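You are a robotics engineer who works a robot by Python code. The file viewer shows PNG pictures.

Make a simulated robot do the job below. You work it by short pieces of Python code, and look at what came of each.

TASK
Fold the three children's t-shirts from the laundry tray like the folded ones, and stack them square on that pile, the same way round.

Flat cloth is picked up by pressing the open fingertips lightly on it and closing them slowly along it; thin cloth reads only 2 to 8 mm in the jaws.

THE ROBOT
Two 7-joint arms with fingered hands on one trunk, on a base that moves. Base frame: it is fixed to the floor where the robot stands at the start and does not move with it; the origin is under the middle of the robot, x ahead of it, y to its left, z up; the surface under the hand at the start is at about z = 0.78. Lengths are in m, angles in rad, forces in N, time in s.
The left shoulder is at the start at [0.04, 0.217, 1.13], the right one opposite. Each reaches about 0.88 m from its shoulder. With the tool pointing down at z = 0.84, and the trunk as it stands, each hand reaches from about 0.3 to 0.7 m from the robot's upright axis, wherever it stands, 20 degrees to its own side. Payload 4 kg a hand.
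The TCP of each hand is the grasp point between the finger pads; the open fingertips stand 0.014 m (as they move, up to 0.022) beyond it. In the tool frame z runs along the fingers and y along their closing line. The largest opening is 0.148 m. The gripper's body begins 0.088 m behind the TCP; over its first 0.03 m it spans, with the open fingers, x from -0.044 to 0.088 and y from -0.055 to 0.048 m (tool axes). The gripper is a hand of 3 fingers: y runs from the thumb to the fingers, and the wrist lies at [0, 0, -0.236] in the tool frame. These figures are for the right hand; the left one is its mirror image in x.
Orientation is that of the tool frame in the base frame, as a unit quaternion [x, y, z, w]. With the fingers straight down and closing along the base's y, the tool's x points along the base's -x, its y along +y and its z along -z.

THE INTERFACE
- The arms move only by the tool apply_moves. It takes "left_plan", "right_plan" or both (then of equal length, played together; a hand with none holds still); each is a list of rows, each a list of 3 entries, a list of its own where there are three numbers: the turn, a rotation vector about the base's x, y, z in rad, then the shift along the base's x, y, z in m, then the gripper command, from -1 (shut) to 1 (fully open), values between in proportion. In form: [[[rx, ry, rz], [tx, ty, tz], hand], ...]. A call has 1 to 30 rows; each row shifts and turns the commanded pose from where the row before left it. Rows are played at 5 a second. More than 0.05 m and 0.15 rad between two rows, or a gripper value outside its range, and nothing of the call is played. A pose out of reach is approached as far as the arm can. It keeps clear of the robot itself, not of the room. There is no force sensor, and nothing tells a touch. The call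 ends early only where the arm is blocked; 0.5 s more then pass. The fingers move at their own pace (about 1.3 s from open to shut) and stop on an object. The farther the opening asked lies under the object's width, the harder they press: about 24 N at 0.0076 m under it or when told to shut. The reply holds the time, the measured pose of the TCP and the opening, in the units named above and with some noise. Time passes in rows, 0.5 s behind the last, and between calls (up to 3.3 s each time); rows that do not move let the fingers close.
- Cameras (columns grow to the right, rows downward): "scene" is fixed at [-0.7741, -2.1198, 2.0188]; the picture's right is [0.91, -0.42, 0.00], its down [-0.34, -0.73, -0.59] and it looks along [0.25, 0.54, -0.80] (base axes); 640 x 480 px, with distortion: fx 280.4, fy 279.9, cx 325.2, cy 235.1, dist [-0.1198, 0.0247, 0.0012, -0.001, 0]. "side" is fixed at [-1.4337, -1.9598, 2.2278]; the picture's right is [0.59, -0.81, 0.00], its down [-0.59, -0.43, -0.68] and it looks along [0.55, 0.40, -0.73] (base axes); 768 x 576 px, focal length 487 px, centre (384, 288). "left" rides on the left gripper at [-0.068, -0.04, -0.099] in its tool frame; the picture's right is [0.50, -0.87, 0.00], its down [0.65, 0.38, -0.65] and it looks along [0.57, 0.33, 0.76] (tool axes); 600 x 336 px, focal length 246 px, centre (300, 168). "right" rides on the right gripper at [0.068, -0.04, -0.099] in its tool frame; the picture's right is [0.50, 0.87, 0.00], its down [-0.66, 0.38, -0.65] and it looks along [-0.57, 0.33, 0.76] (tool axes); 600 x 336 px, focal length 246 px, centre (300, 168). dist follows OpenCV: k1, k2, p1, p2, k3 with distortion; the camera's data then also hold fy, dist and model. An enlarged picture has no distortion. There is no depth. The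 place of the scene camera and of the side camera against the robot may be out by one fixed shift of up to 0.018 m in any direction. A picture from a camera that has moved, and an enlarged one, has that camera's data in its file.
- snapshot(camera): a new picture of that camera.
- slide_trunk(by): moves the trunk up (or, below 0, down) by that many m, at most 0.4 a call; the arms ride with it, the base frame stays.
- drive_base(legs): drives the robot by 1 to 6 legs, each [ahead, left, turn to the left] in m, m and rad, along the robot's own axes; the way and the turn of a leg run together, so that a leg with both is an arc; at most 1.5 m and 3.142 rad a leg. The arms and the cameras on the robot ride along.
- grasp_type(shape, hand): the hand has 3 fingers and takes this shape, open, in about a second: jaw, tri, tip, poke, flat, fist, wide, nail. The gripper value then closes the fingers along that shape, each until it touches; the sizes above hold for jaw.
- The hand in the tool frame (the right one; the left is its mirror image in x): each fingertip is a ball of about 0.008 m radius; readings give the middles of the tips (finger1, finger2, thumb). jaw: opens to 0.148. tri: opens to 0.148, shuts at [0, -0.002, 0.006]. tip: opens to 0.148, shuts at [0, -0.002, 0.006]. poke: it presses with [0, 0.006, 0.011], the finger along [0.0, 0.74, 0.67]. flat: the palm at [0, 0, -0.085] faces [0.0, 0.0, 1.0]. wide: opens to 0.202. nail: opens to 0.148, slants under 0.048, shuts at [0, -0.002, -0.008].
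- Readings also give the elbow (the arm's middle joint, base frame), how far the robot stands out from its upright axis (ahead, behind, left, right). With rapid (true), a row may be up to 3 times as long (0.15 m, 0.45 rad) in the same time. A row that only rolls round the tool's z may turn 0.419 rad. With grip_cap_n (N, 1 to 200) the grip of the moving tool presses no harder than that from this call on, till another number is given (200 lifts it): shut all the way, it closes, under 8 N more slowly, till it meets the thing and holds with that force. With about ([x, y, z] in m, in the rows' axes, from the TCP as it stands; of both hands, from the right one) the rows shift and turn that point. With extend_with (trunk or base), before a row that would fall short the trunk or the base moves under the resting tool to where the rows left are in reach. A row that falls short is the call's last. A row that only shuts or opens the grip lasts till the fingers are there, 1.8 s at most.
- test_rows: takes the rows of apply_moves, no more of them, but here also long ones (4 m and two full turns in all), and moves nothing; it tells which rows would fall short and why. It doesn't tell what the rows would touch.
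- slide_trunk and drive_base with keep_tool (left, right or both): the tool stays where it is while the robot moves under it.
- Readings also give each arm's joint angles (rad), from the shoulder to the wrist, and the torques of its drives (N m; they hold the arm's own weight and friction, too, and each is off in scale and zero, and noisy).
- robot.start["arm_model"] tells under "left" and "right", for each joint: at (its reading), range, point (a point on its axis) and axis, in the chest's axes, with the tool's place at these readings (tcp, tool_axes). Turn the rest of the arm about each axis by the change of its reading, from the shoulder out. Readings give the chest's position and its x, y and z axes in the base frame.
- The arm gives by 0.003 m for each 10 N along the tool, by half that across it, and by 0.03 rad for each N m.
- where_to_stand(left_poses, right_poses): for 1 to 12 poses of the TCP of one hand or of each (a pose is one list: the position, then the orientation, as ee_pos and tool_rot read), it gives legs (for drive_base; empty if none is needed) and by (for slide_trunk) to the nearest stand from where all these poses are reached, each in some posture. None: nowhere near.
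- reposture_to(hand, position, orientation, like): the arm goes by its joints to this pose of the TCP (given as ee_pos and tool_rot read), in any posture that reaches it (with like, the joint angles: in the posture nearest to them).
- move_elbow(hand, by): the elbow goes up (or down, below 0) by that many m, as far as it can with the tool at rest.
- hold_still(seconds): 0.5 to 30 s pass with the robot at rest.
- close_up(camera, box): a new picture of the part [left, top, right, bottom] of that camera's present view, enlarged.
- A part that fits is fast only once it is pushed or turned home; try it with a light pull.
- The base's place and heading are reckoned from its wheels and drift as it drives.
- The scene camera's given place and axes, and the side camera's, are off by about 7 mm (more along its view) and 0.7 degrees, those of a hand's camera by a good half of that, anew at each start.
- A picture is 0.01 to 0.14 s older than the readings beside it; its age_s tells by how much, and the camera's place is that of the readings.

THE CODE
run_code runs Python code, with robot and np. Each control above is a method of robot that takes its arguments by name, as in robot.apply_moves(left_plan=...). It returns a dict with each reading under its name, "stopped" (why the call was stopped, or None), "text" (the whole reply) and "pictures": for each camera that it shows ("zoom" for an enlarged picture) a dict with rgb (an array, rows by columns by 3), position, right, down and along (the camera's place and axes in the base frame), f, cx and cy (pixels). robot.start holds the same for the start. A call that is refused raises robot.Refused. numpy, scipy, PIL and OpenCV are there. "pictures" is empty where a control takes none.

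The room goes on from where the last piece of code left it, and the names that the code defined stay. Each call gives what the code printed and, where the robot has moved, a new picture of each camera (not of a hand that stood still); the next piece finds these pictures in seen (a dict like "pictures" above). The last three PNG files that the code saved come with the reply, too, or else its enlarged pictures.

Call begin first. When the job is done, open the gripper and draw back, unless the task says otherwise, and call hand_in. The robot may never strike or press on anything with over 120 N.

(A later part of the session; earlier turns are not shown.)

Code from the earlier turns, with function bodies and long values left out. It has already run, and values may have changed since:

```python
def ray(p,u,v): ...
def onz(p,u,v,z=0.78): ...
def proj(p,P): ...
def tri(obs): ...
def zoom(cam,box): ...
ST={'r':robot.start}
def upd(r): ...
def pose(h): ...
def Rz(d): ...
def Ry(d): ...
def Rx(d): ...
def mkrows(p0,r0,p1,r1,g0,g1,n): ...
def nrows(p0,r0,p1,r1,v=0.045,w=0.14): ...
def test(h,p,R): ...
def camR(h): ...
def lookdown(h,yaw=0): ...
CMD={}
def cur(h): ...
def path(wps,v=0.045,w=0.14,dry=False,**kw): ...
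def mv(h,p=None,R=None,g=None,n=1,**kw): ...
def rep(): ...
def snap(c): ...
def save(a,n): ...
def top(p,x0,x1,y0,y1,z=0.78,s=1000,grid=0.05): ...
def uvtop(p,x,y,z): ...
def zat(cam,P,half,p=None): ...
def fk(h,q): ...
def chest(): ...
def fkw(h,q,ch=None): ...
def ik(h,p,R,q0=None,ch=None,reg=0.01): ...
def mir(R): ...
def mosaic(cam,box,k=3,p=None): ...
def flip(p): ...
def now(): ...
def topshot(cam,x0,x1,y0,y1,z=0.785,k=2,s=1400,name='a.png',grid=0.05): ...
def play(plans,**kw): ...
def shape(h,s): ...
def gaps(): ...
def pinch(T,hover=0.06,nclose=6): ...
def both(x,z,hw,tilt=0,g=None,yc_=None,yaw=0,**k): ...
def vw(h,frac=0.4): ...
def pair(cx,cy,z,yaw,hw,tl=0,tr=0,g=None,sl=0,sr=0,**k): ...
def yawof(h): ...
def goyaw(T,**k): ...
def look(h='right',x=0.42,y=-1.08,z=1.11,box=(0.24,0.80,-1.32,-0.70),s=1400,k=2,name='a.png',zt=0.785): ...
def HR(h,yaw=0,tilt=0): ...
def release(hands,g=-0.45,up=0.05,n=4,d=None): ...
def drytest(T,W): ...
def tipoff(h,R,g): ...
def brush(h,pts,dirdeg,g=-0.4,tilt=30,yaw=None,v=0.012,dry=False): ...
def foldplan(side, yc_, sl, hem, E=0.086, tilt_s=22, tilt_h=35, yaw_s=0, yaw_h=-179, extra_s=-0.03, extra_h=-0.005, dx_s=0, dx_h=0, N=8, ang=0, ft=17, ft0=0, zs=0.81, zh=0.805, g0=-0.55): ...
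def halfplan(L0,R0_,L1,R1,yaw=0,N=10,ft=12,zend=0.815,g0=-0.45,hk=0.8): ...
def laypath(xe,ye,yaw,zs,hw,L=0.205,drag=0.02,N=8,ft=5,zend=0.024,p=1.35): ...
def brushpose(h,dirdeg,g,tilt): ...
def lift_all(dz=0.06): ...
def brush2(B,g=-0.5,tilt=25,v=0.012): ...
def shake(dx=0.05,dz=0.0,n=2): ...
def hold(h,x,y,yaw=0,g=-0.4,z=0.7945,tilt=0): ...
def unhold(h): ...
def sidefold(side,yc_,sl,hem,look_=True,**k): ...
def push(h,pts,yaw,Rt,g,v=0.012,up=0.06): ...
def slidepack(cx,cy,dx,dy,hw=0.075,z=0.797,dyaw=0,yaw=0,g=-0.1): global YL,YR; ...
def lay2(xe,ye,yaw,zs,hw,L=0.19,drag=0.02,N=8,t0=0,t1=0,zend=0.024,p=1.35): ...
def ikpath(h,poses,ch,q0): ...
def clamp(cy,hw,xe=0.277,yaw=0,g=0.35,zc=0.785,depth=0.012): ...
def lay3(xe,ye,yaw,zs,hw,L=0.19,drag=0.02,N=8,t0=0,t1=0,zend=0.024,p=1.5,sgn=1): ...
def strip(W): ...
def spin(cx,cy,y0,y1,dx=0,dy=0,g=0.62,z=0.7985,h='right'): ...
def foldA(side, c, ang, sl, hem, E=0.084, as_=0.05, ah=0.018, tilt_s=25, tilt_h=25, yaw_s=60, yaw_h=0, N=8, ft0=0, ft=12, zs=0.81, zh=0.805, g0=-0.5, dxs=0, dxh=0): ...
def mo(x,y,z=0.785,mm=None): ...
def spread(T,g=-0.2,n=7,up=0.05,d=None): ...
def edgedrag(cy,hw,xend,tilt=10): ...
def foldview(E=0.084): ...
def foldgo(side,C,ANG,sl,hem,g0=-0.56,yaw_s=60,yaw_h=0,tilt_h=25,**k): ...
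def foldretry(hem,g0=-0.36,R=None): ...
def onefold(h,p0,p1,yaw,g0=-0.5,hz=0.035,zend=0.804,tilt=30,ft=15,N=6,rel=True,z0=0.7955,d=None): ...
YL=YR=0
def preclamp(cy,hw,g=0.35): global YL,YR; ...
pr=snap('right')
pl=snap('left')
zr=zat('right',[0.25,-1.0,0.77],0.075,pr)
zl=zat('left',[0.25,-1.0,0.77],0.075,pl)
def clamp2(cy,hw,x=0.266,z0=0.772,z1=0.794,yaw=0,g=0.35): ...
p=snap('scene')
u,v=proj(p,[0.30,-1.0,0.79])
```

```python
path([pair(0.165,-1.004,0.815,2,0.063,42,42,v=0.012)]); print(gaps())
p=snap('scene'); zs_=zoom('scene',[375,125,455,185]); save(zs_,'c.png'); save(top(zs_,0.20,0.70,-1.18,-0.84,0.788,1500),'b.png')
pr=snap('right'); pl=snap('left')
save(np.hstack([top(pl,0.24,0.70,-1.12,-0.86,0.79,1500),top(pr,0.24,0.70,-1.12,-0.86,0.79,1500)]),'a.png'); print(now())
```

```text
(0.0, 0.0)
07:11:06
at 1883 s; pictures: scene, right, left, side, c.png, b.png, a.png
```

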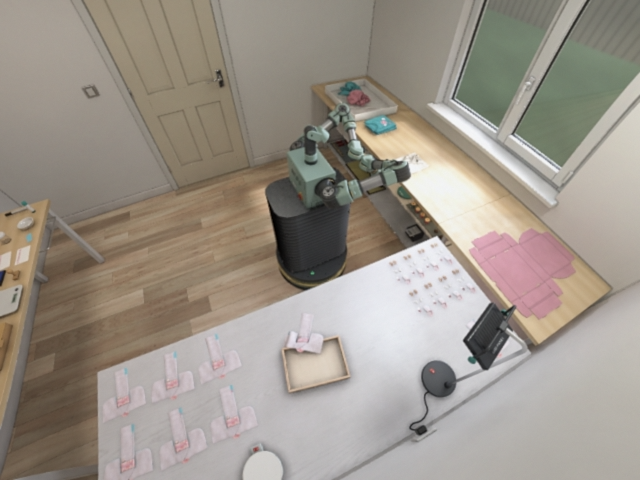

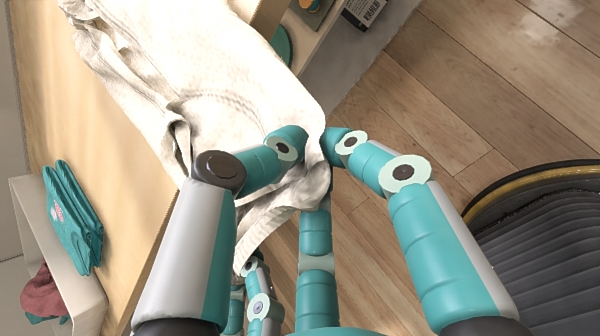

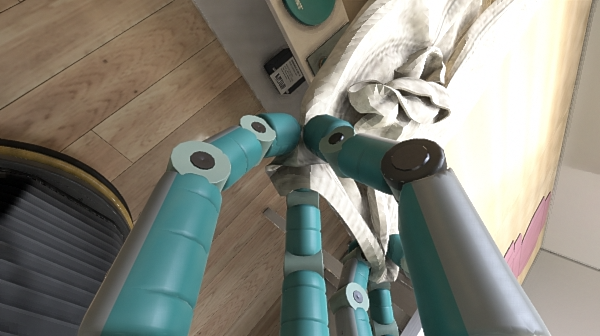

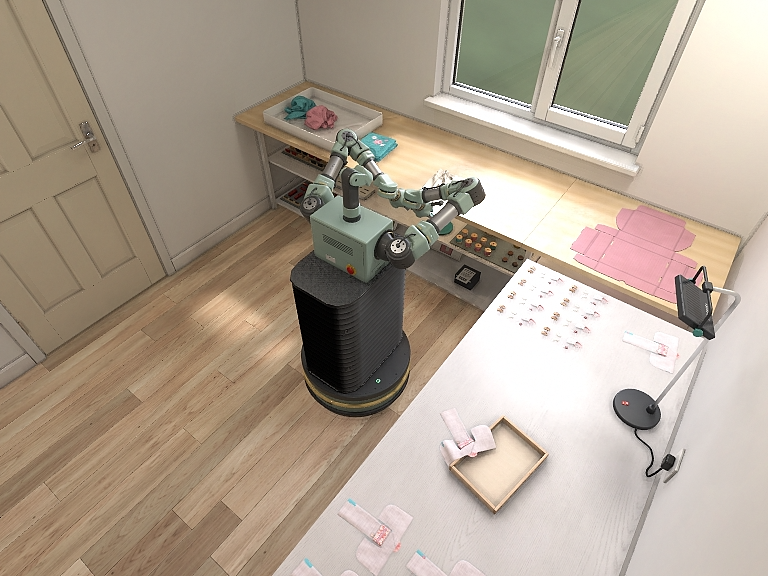

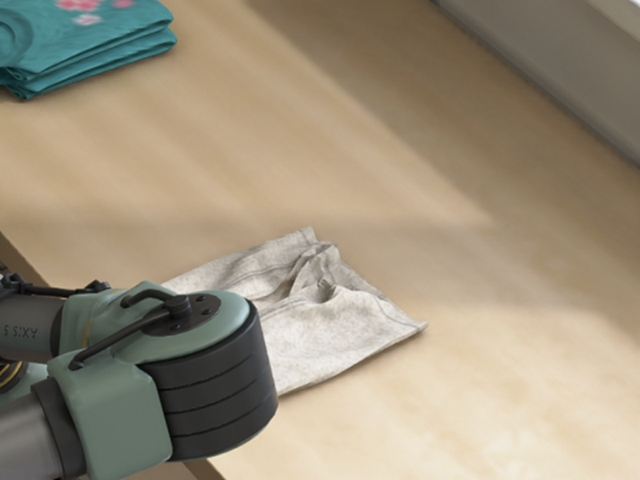

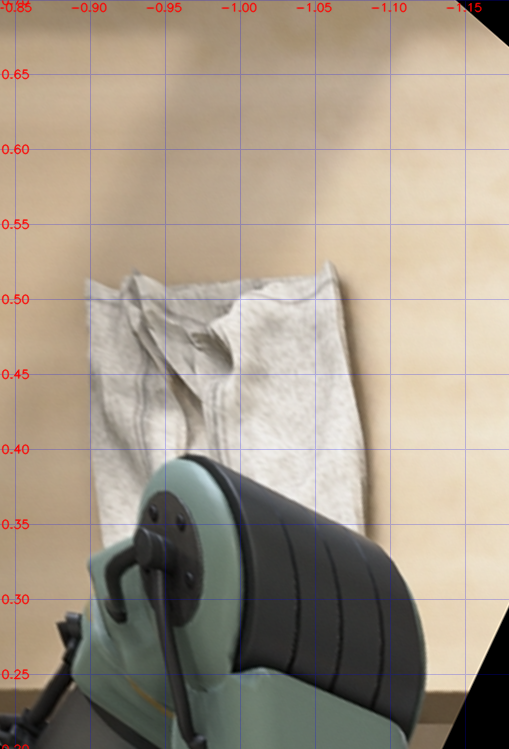

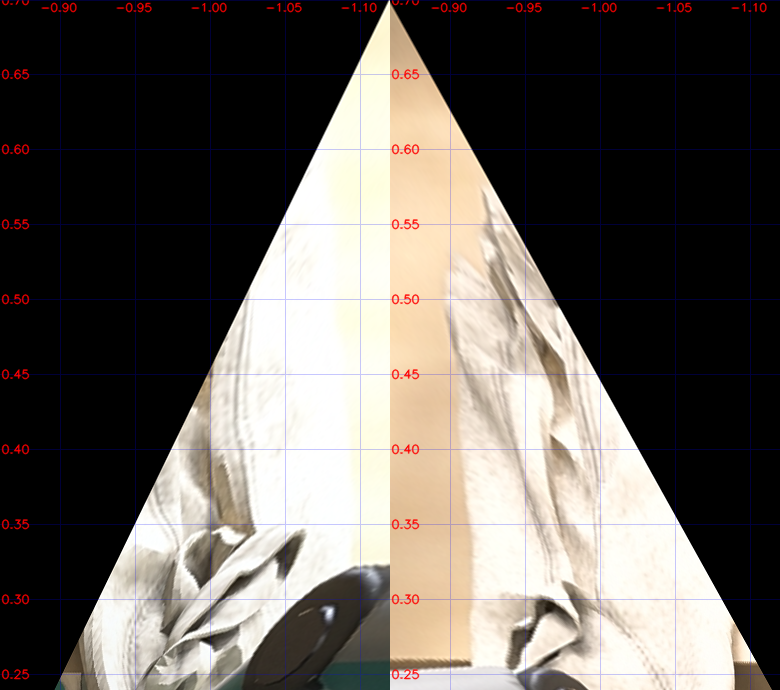

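```python
def keep(bx=None,by=None,cz=None):
    if cz is not None and abs(cz-ST['r']['chest position'][2])>0.01:
        upd(robot.slide_trunk(by=float(cz-ST['r']['chest position'][2]),keep_tool='both'))
    if bx is not None:
        x,y,h=ST['r']['robot x, y, heading']
        upd(robot.drive_base(legs=[[bx-x,0 if by is None else by-y,0]],keep_tool='both'))
    CMD.clear(); print(ST['r']['robot x, y, heading'],ST['r']['chest position'][2],ST['r']['left_ee_pos'],ST['r']['right_ee_pos'])
hw=0.063
W=[pair(0.19,-1.002,0.857,3,hw,33,33,v=0.02),pair(0.235,-0.998,0.89,4,hw,22,22,v=0.02),pair(0.29,-0.993,0.895,4,hw,14,14,v=0.02)]
t=path(W,dry=True); print(t[:300])
if 'short' not in t:
    path(W); keep(bx=-0.15,by=-0.98,cz=1.13)
    W=[pair(0.35,-0.987,0.89,4,hw,5,5,v=0.02),pair(0.41,-0.981,0.878,4,hw,0,0,v=0.02)]
    t=path(W,dry=True); print(t[:300])
    if 'short' not in t: path(W)
save(zoom('scene',[375,125,455,185]),'c.png'); print(now())
```

```text
every row is in reach
left fingertips at the last pose, as now bent (base frame): [[0.282, -0.922, 0.885], [0.283, -0.938, 0.884], [0.296, -0.929, 0.888]]
right fingertips at the last pose, as now bent (base frame): [[0.293, -1.062, 0.886], [0.291, -1.049, 0.886], [0.307, -1.055, 0.89]]
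[-0.1471, -0.9731, -0.002] 1.1314 [0.2879, -0.9303, 0.8938] [0.2983, -1.0565, 0.8951]
every row is in reach
left fingertips at the last pose, as now bent (base frame): [[0.399, -0.911, 0.871], [0.4, -0.927, 0.87], [0.414, -0.918, 0.871]]
right fingertips at the last pose, as now bent (base frame): [[0.41, -1.049, 0.87], [0.407, -1.038, 0.87], [0.425, -1.042, 0.871]]
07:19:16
at 1897 s; pictures: scene, right, left, side, c.png
```

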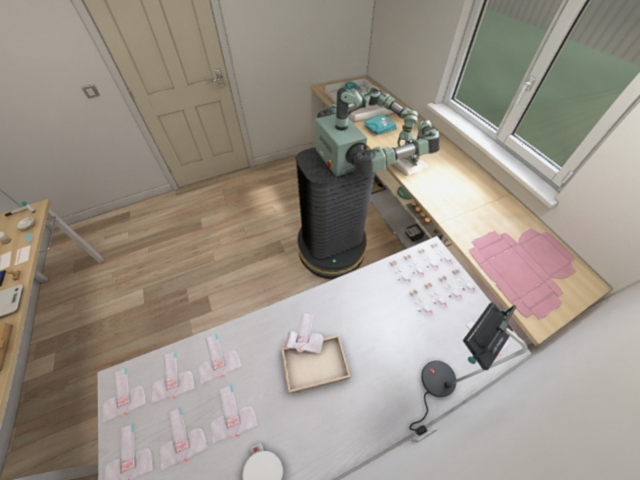

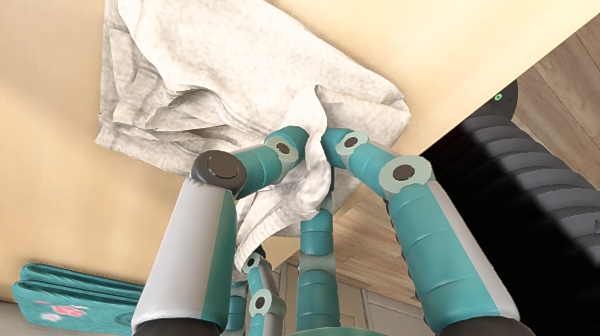

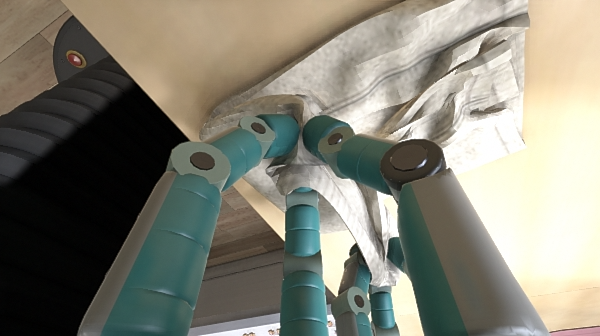

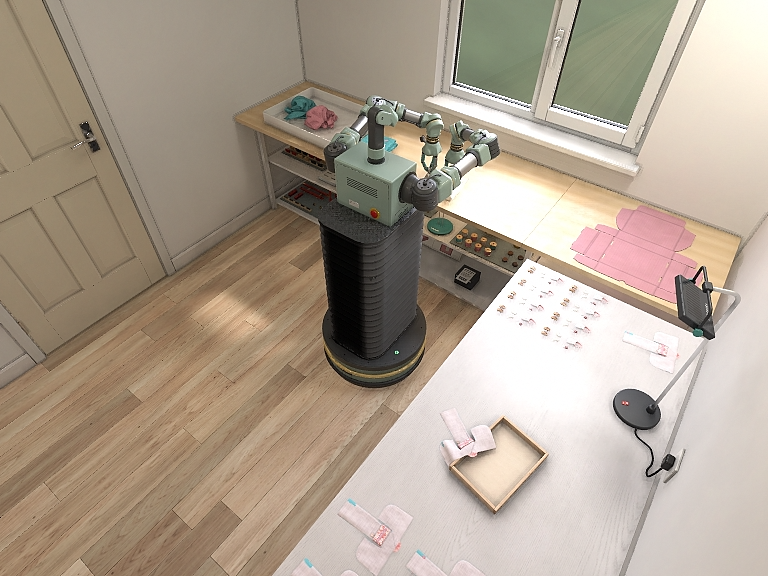

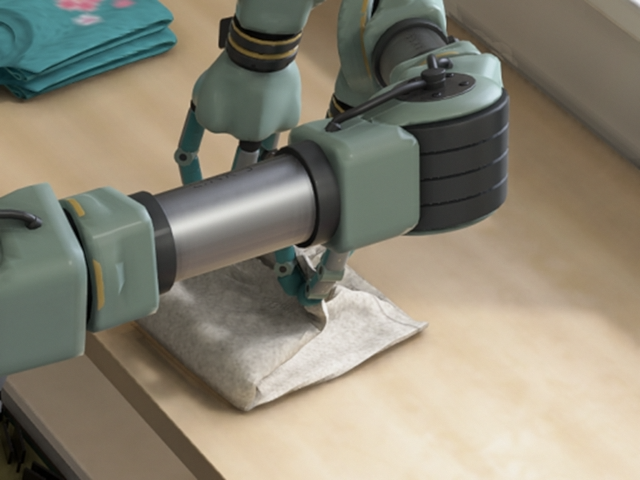

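```python
pr=snap('right'); pl=snap('left')
save(np.hstack([top(pl,0.26,0.62,-1.10,-0.84,0.786,1900),top(pr,0.26,0.62,-1.10,-0.84,0.786,1900)]),'a.png'); print(now())
```

```text
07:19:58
at 1897 s; pictures: a.png
```

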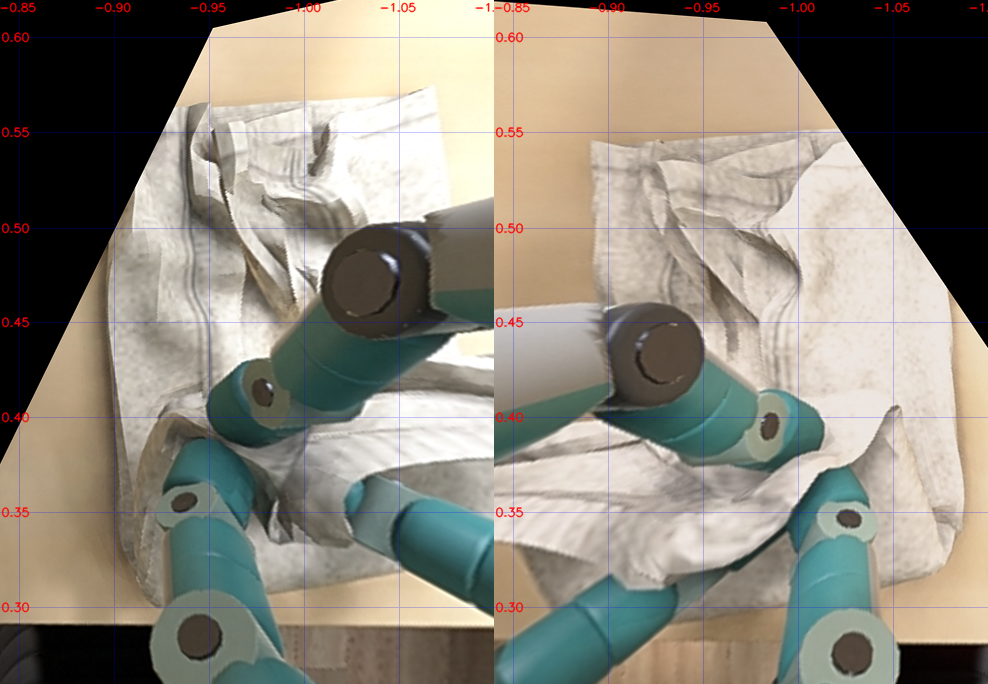

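```python
path([pair(0.435,-0.984,0.858,4,hw,-3,-3,v=0.02)])
upd(robot.drive_base(legs=[[0.06,0,0]])); CMD.clear()
keep(bx=0.0)
W=[pair(0.52,-0.980,0.835,4,hw,-15,-15,v=0.02),pair(0.54,-0.979,0.817,4,hw,-25,-25,v=0.012)]
W2=[pair(0.54,-0.979,0.819,4,hw,-25,-25,g=-0.62,n=3),pair(0.54,-0.979,0.819,4,hw,-25,-25,n=1),pair(0.565,-0.978,0.83,4,hw,-22,-22,v=0.012),pair(0.585,-0.977,0.87,4,hw,-12,-12,v=0.02)]
t=path(W+W2,dry=True); print(t[:400])
if 'short' not in t:
    path(W); save(zoom('scene',[385,125,465,185]),'b.png'); path(W2); save(zoom('scene',[385,125,465,185]),'c.png')
print(now())
```

```text
[0.0001, -0.9746, -0.009] 1.1313 [0.4908, -0.9219, 0.858] [0.5016, -1.0461, 0.8573]
every row is in reach
left fingertips at the last pose, as now bent (base frame): [[0.573, -0.907, 0.864], [0.574, -0.923, 0.863], [0.587, -0.914, 0.861]]
right fingertips at the last pose, as now bent (base frame): [[0.583, -1.047, 0.864], [0.58, -1.035, 0.865], [0.597, -1.04, 0.862]]
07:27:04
at 1910 s; pictures: scene, right, left, side, b.png, c.png
```

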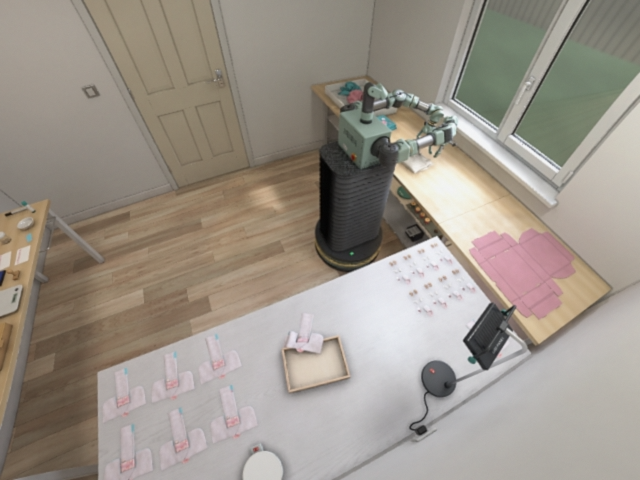

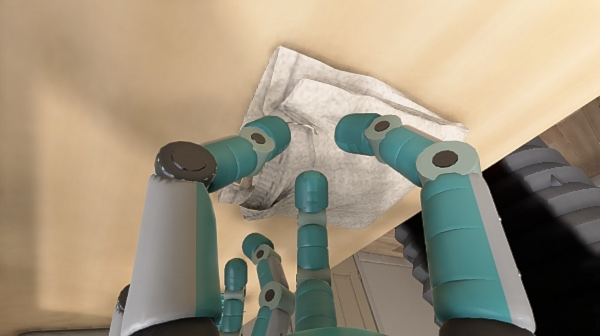

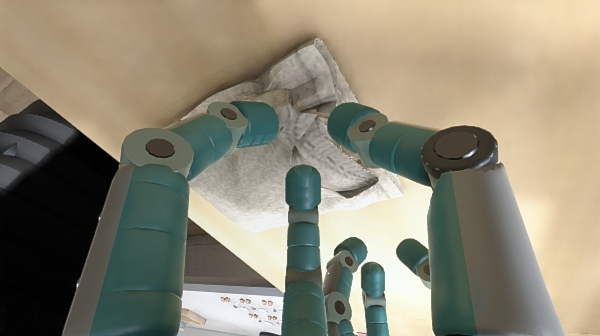

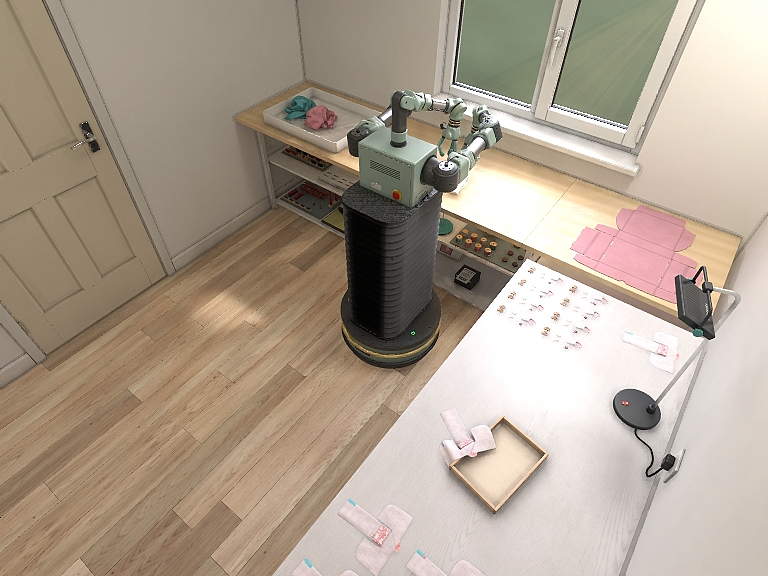

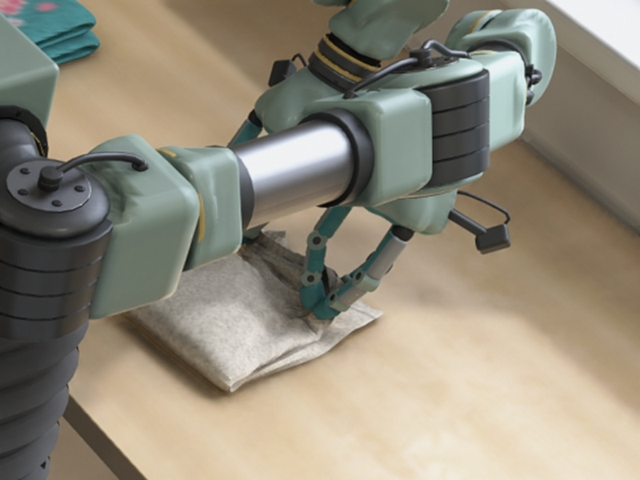

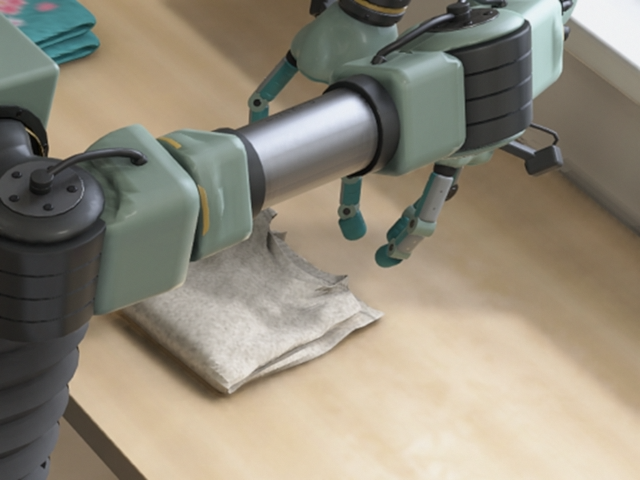

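```python
path([pair(0.53,-0.977,0.96,0,0.15,0,0)])
upd(robot.slide_trunk(by=0.05)); CMD.clear()
m=look(x=0.41,y=-1.06,z=1.08,box=(0.26,0.64,-1.16,-0.80),s=2400,zt=0.80); save(zoom('scene',[390,135,450,180]),'c.png'); print(now())
```

```text
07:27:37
at 1918 s; pictures: scene, right, left, side, a.png, c.png
```

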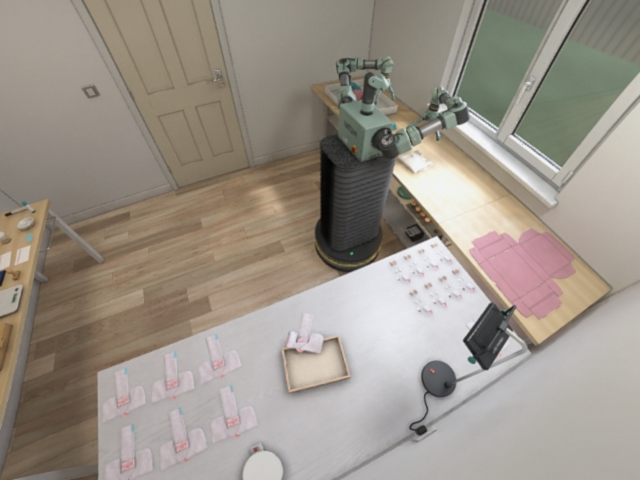

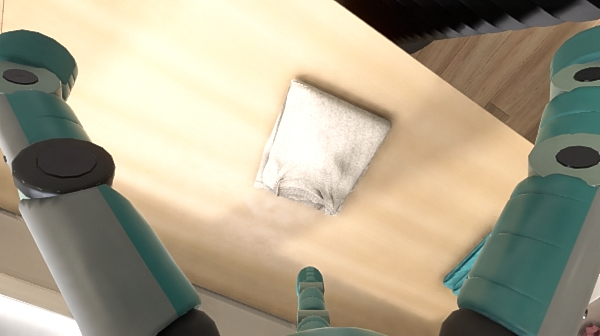

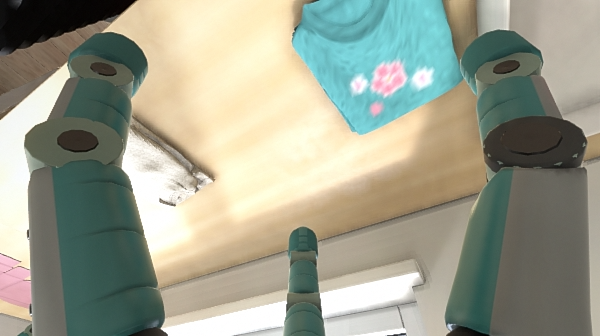

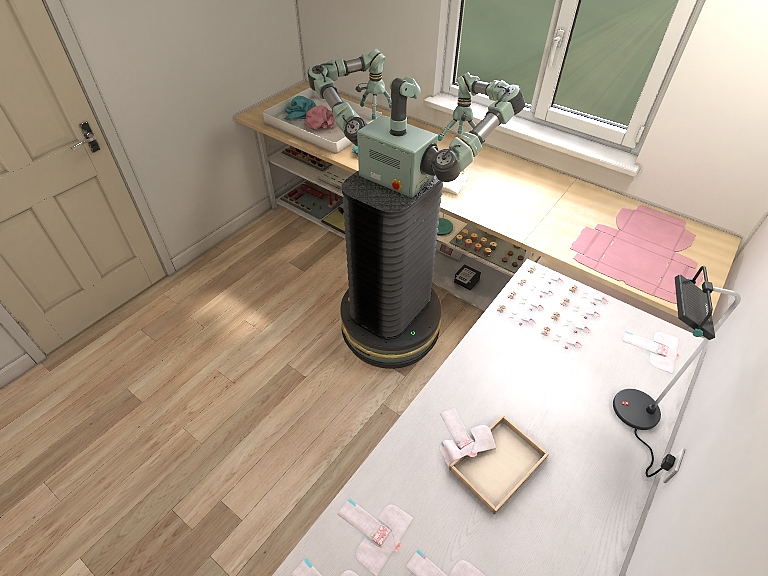

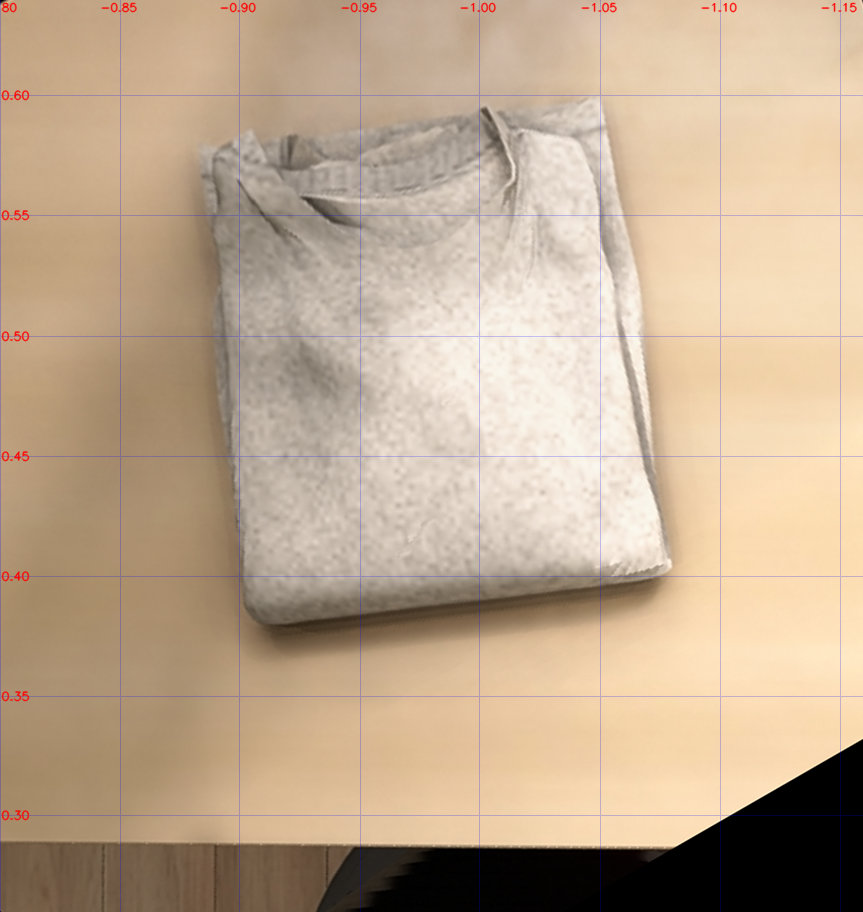

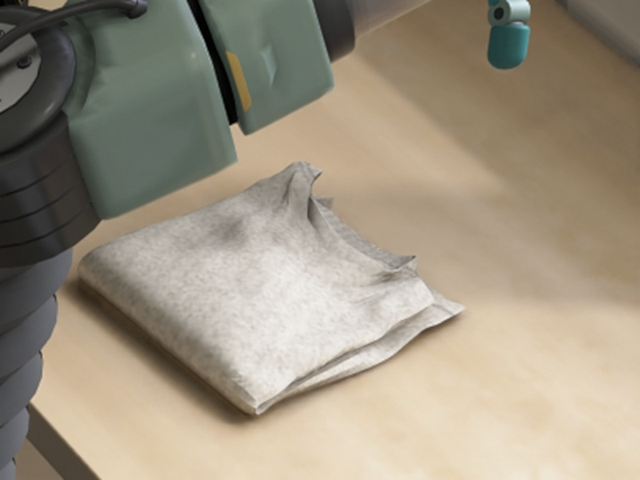

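```python
shape('right','jaw')
goyaw({'right':([0.53,-1.04,0.90],60,None,1),'left':([0.40,-0.45,0.93],0,None,1)})
pr=snap('right'); pl=snap('left')
z1=zat('right',[0.555,-0.965,0.81],0.05,pr); z2=zat('left',[0.43,-0.49,0.815],0.05,pl)
save(np.vstack([z1['rgb'],z2['rgb']]),'b.png')
save(top(pr,0.48,0.62,-1.06,-0.87,0.808,4000,0),'a.png')
```

```text
at 1922 s; pictures: scene, right, left, side, b.png, a.png
```

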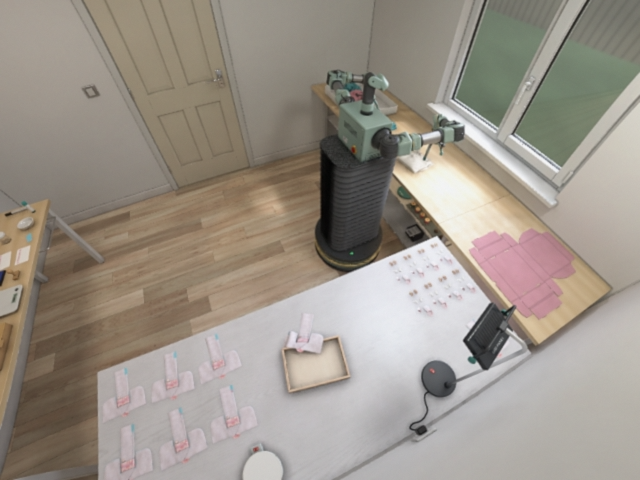

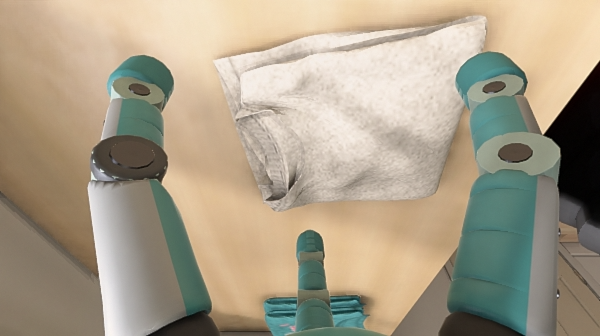

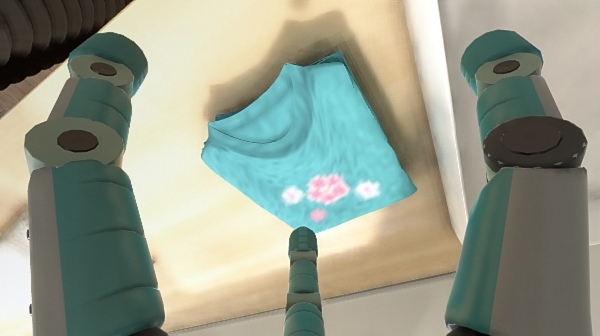

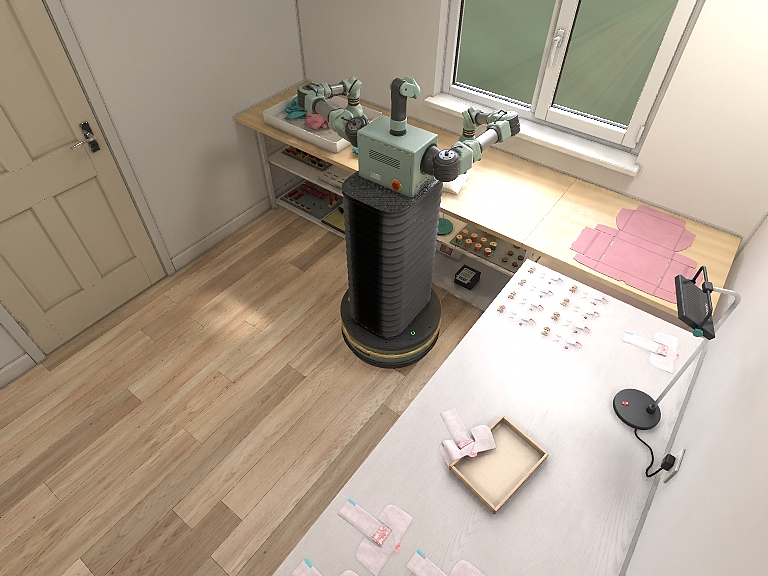

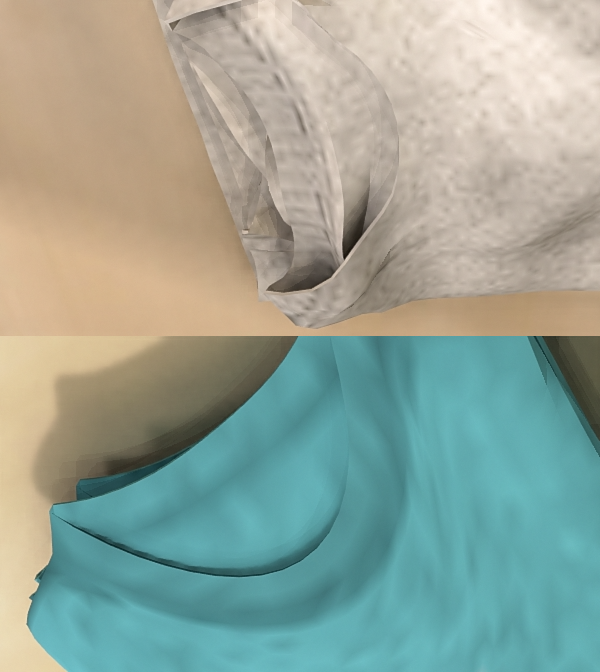

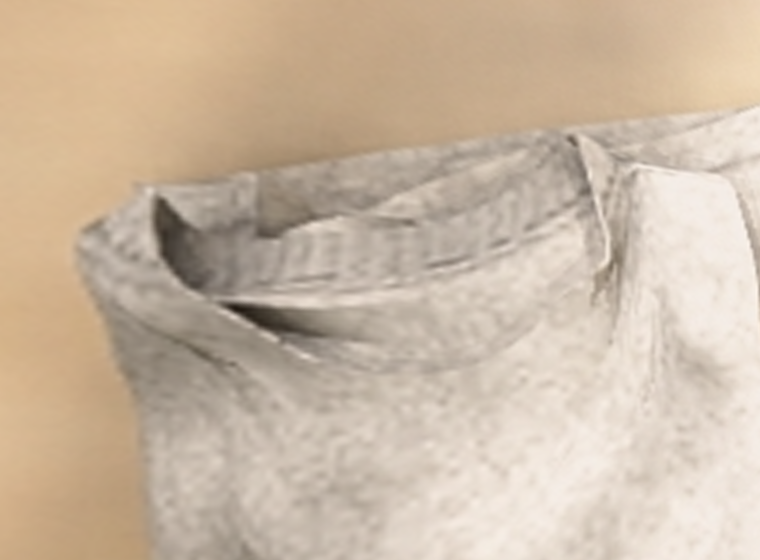

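```python
path([{'left':([0.40,-0.57,1.05],HR('left',0),1),'right':([0.49,-1.0,0.93],HR('right',37),0.6)}])
upd(robot.drive_base(legs=[[-0.08,0,0]])); CMD.clear()
def spin2(cx,cy,y0,y1,dx1,dx2,dy=0,g=0.6,z=0.7995,h='right'):
    shape(h,'jaw')
    goyaw({h:([cx,cy,0.88],y0,None,g)})
    N=6; W=[{h:([cx+dx1*i/N,cy+dy*i/N,z],HR(h,y0+(y1-y0)*i/N),None),'w':0.2} for i in range(1,N+1)]+[{h:([cx+dx1+dx2,cy+dy,z],None,None),'v':0.015}]
    t=path([{h:([cx,cy,z],None,None)}]+[{h:w[h]} for w in W],dry=True,w=0.4,v=0.1)
    if 'short' in t: print(t[:500]); return False
    path([{h:([cx,cy,0.83],None,None),'v':0.03},{h:([cx,cy,z],None,None),'v':0.012}]); print(ST['r'][h+'_ee_pos'])
    path([{**w,'w':0.145} for w in W])
    path([{h:([cx+dx1+dx2,cy+dy,0.87],None,None),'v':0.025}]); return True
spin2(0.485,-0.977,37,37+173.5,-0.06,-0.055)
m=look(x=0.34,y=-1.06,z=1.08,box=(0.18,0.56,-1.16,-0.80),s=2400,zt=0.80); save(zoom('scene',[380,140,440,185]),'c.png'); print(now())
```

```text
[0.4832, -0.9766, 0.8028]
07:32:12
at 1945 s; pictures: scene, right, left, side, a.png, c.png
```

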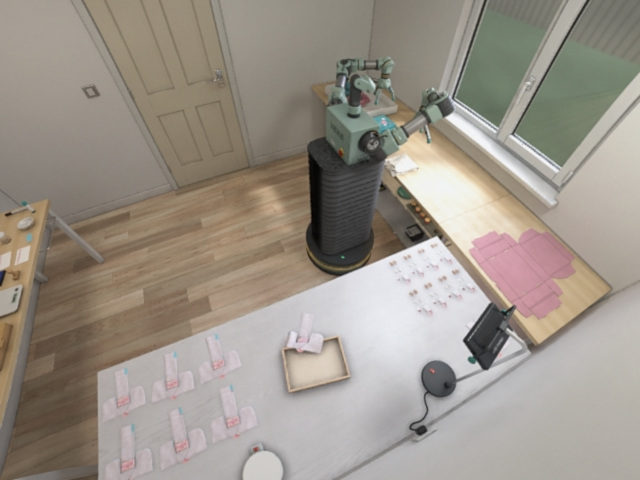

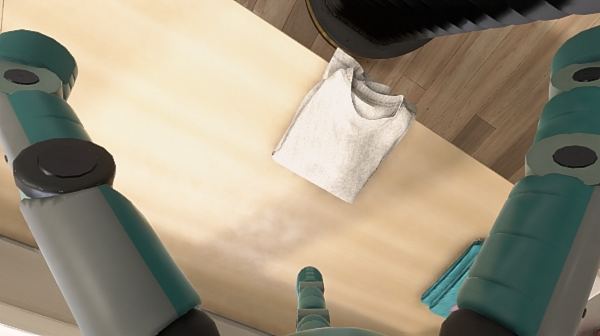

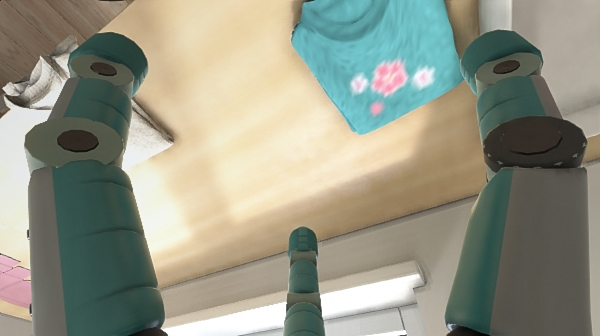

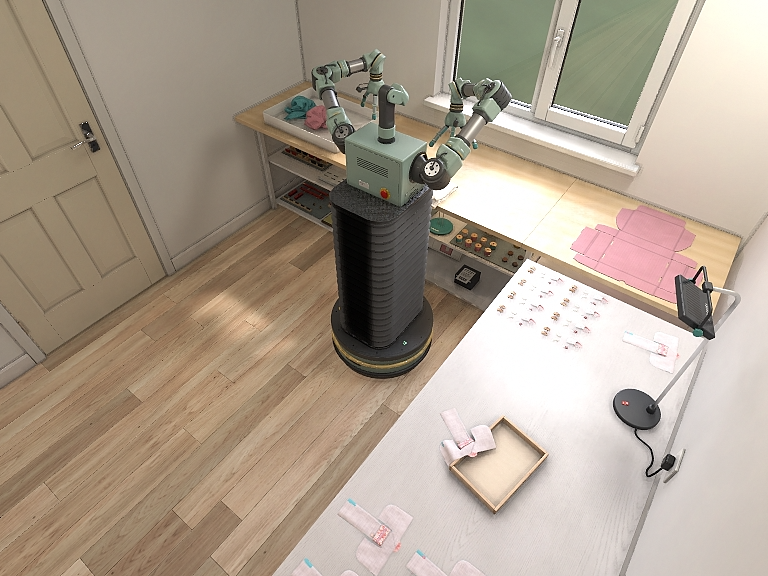

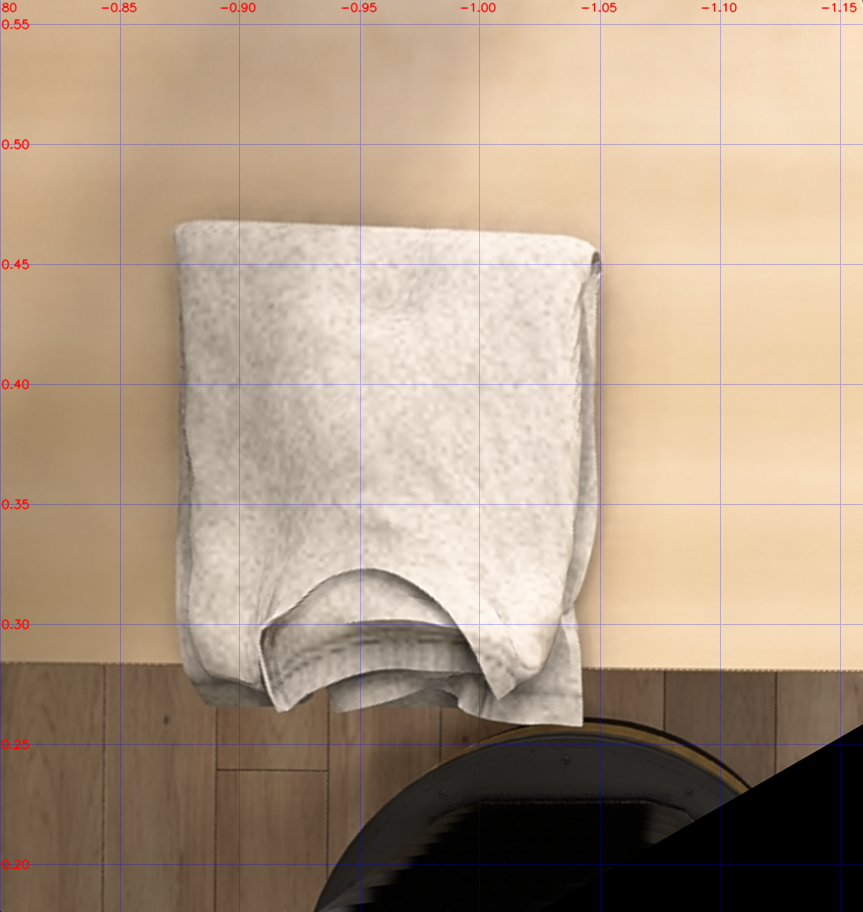

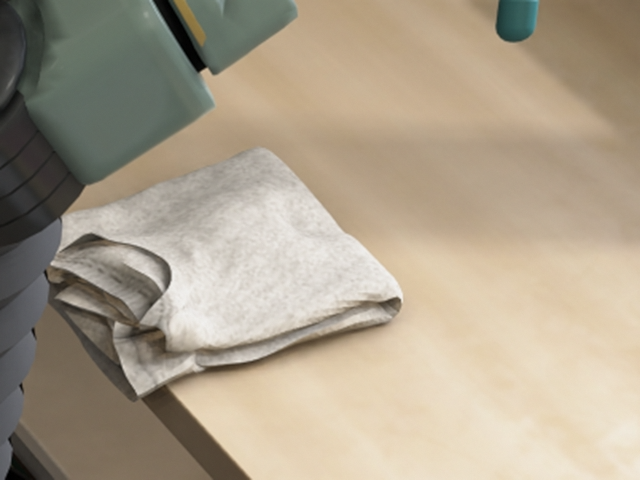

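```python
shape('right','jaw')
goyaw({'right':([0.385,-0.963,0.88],90,None,0.45)})
path([{'right':([0.385,-0.963,0.83],None,None),'v':0.03},{'right':([0.385,-0.963,0.8005],None,None),'v':0.012},{'right':([0.353,-0.963,0.8005],HR('right',91.5),None),'v':0.01},{'right':([0.353,-0.963,0.87],None,None),'v':0.025}])
print(preclamp(-0.963,0.064)); print(ST['r']['robot x, y, heading'])
pr=snap('right'); pl=snap('left')
zr=zat('right',[0.25,-0.963,0.78],0.085,pr); zl=zat('left',[0.25,-0.963,0.78],0.085,pl)
save(np.vstack([zr['rgb'],zl['rgb']]),'b.png')
p=snap('scene'); u,v=proj(p,[0.28,-0.96,0.79]); save(zoom('scene',[int(u-36),int(v-27),int(u+36),int(v+27)]),'c.png'); print(now())
```

```text
True
[-0.3356, -0.9681, -0.006]
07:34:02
at 1963 s; pictures: scene, right, left, side, b.png, c.png
```

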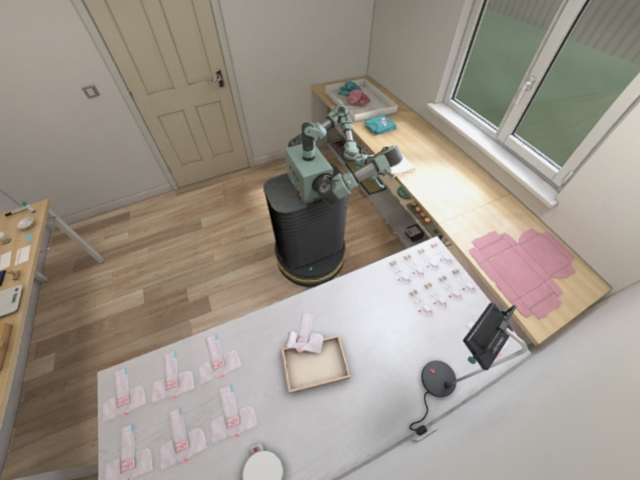

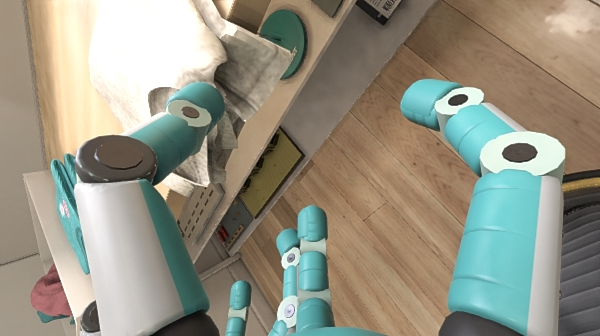

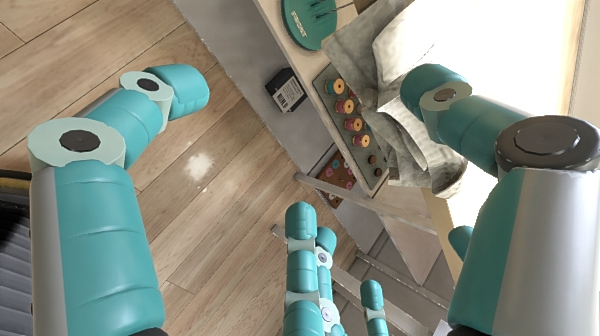

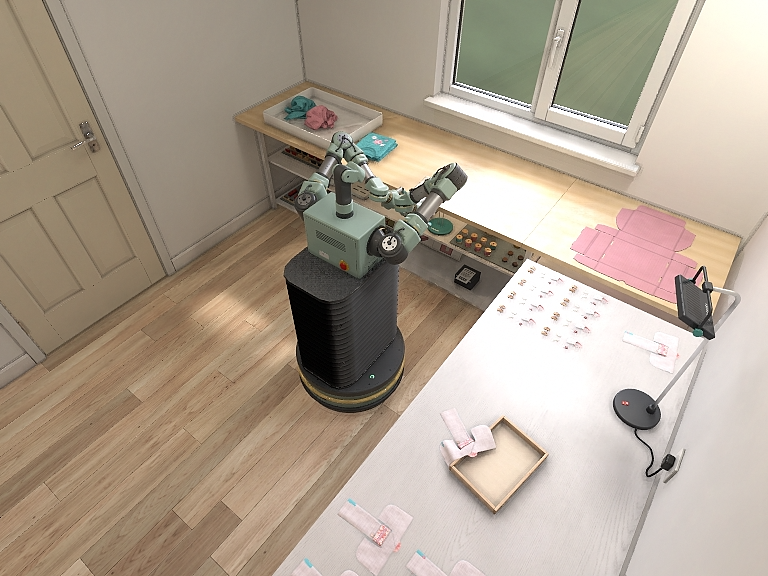

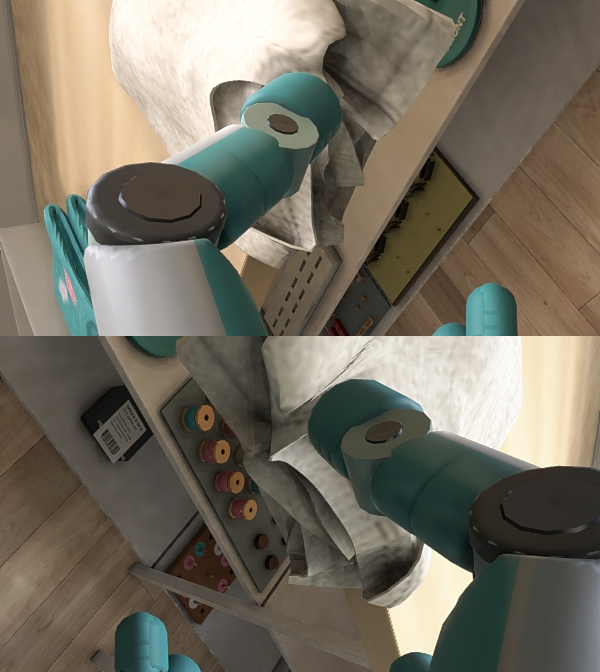

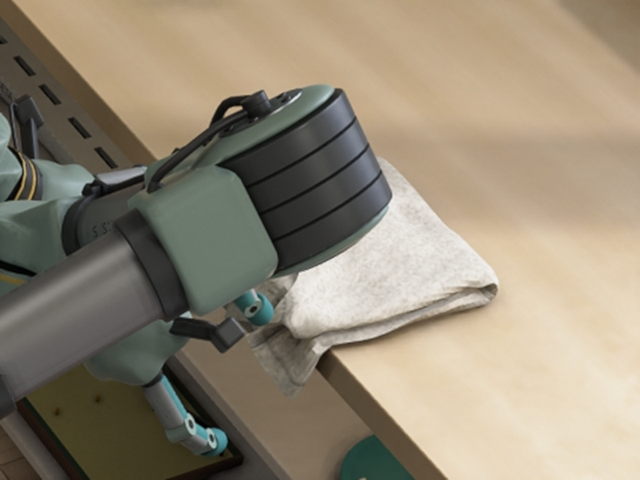

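```python
print('hem R',tri([(zr,452,18),(zl,288,249)]))
print('hem L',tri([(zr,343,243),(zl,176,12)]))
print('neck L',tri([(zr,316,250),(zl,272,122)]))
print('sh R',tri([(zr,345,33),(zl,392,270)]))
print(onz(pr,295,55,0.75),onz(pl,322,40,0.75),onz(pr,295,55,0.74),onz(pl,322,40,0.74))
```

```text
hem R (array([ 0.2527, -1.0482,  0.738 ]), array([0.0047, 0.0047]))
hem L (array([ 0.2577, -0.8841,  0.73  ]), array([0.0079, 0.0079]))
neck L (array([ 0.233 , -0.9262,  0.7787]), array([0.0084, 0.0084]))
sh R (array([ 0.2471, -1.0368,  0.7992]), array([0.0105, 0.0105]))
[ 0.231  -1.0537  0.75  ] [ 0.2526 -0.8763  0.75  ] [ 0.2387 -1.0504  0.74  ] [ 0.2619 -0.8797  0.74  ]
at 1963 s; pictures: none, as the robot has not moved
```

```python
def thumbwp(xt,zt,g,cy,hw,yaw=0,**k):
    r=max(0.010,0.008+0.037*(g+1)); return pair(xt-0.707*(r+0.006),cy,zt-0.707*(r-0.006),yaw,hw,45,45,g=g,**k)
def clamp3(cy,hw,x0=0.284,push_=0.033,zt=0.799,g=0.45):
    path([thumbwp(x0-0.03,0.84,g,cy,hw,v=0.03),thumbwp(x0,0.83,g,cy,hw,v=0.02),thumbwp(x0,zt,g,cy,hw,v=0.012),thumbwp(x0+push_,zt,g,cy,hw,v=0.011)])
    a=np.vstack([snap('right')['rgb'],snap('left')['rgb']])
    path([thumbwp(x0+push_-0.006,zt,0.0,cy,hw,n=3),thumbwp(0.294,zt,-0.5,cy,hw,n=4),thumbwp(0.277,zt+0.001,-1,cy,hw,n=4),thumbwp(0.277,zt+0.001,-1,cy,hw,n=2)])
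    print('clamp',gaps(),ST['r']['left_ee_pos'],ST['r']['right_ee_pos']); return a
a=clamp3(-0.964,0.063); save(a,'b.png')
p=snap('scene'); u,v=proj(p,[0.28,-0.96,0.79]); save(zoom('scene',[int(u-36),int(v-27),int(u+36),int(v+27)]),'c.png'); print(now())
```

```text
clamp (0.0195, 0.0028) [0.2653, -0.9022, 0.7959] [0.2654, -1.0229, 0.7971]
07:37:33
at 1970 s; pictures: scene, right, left, side, b.png, c.png
```

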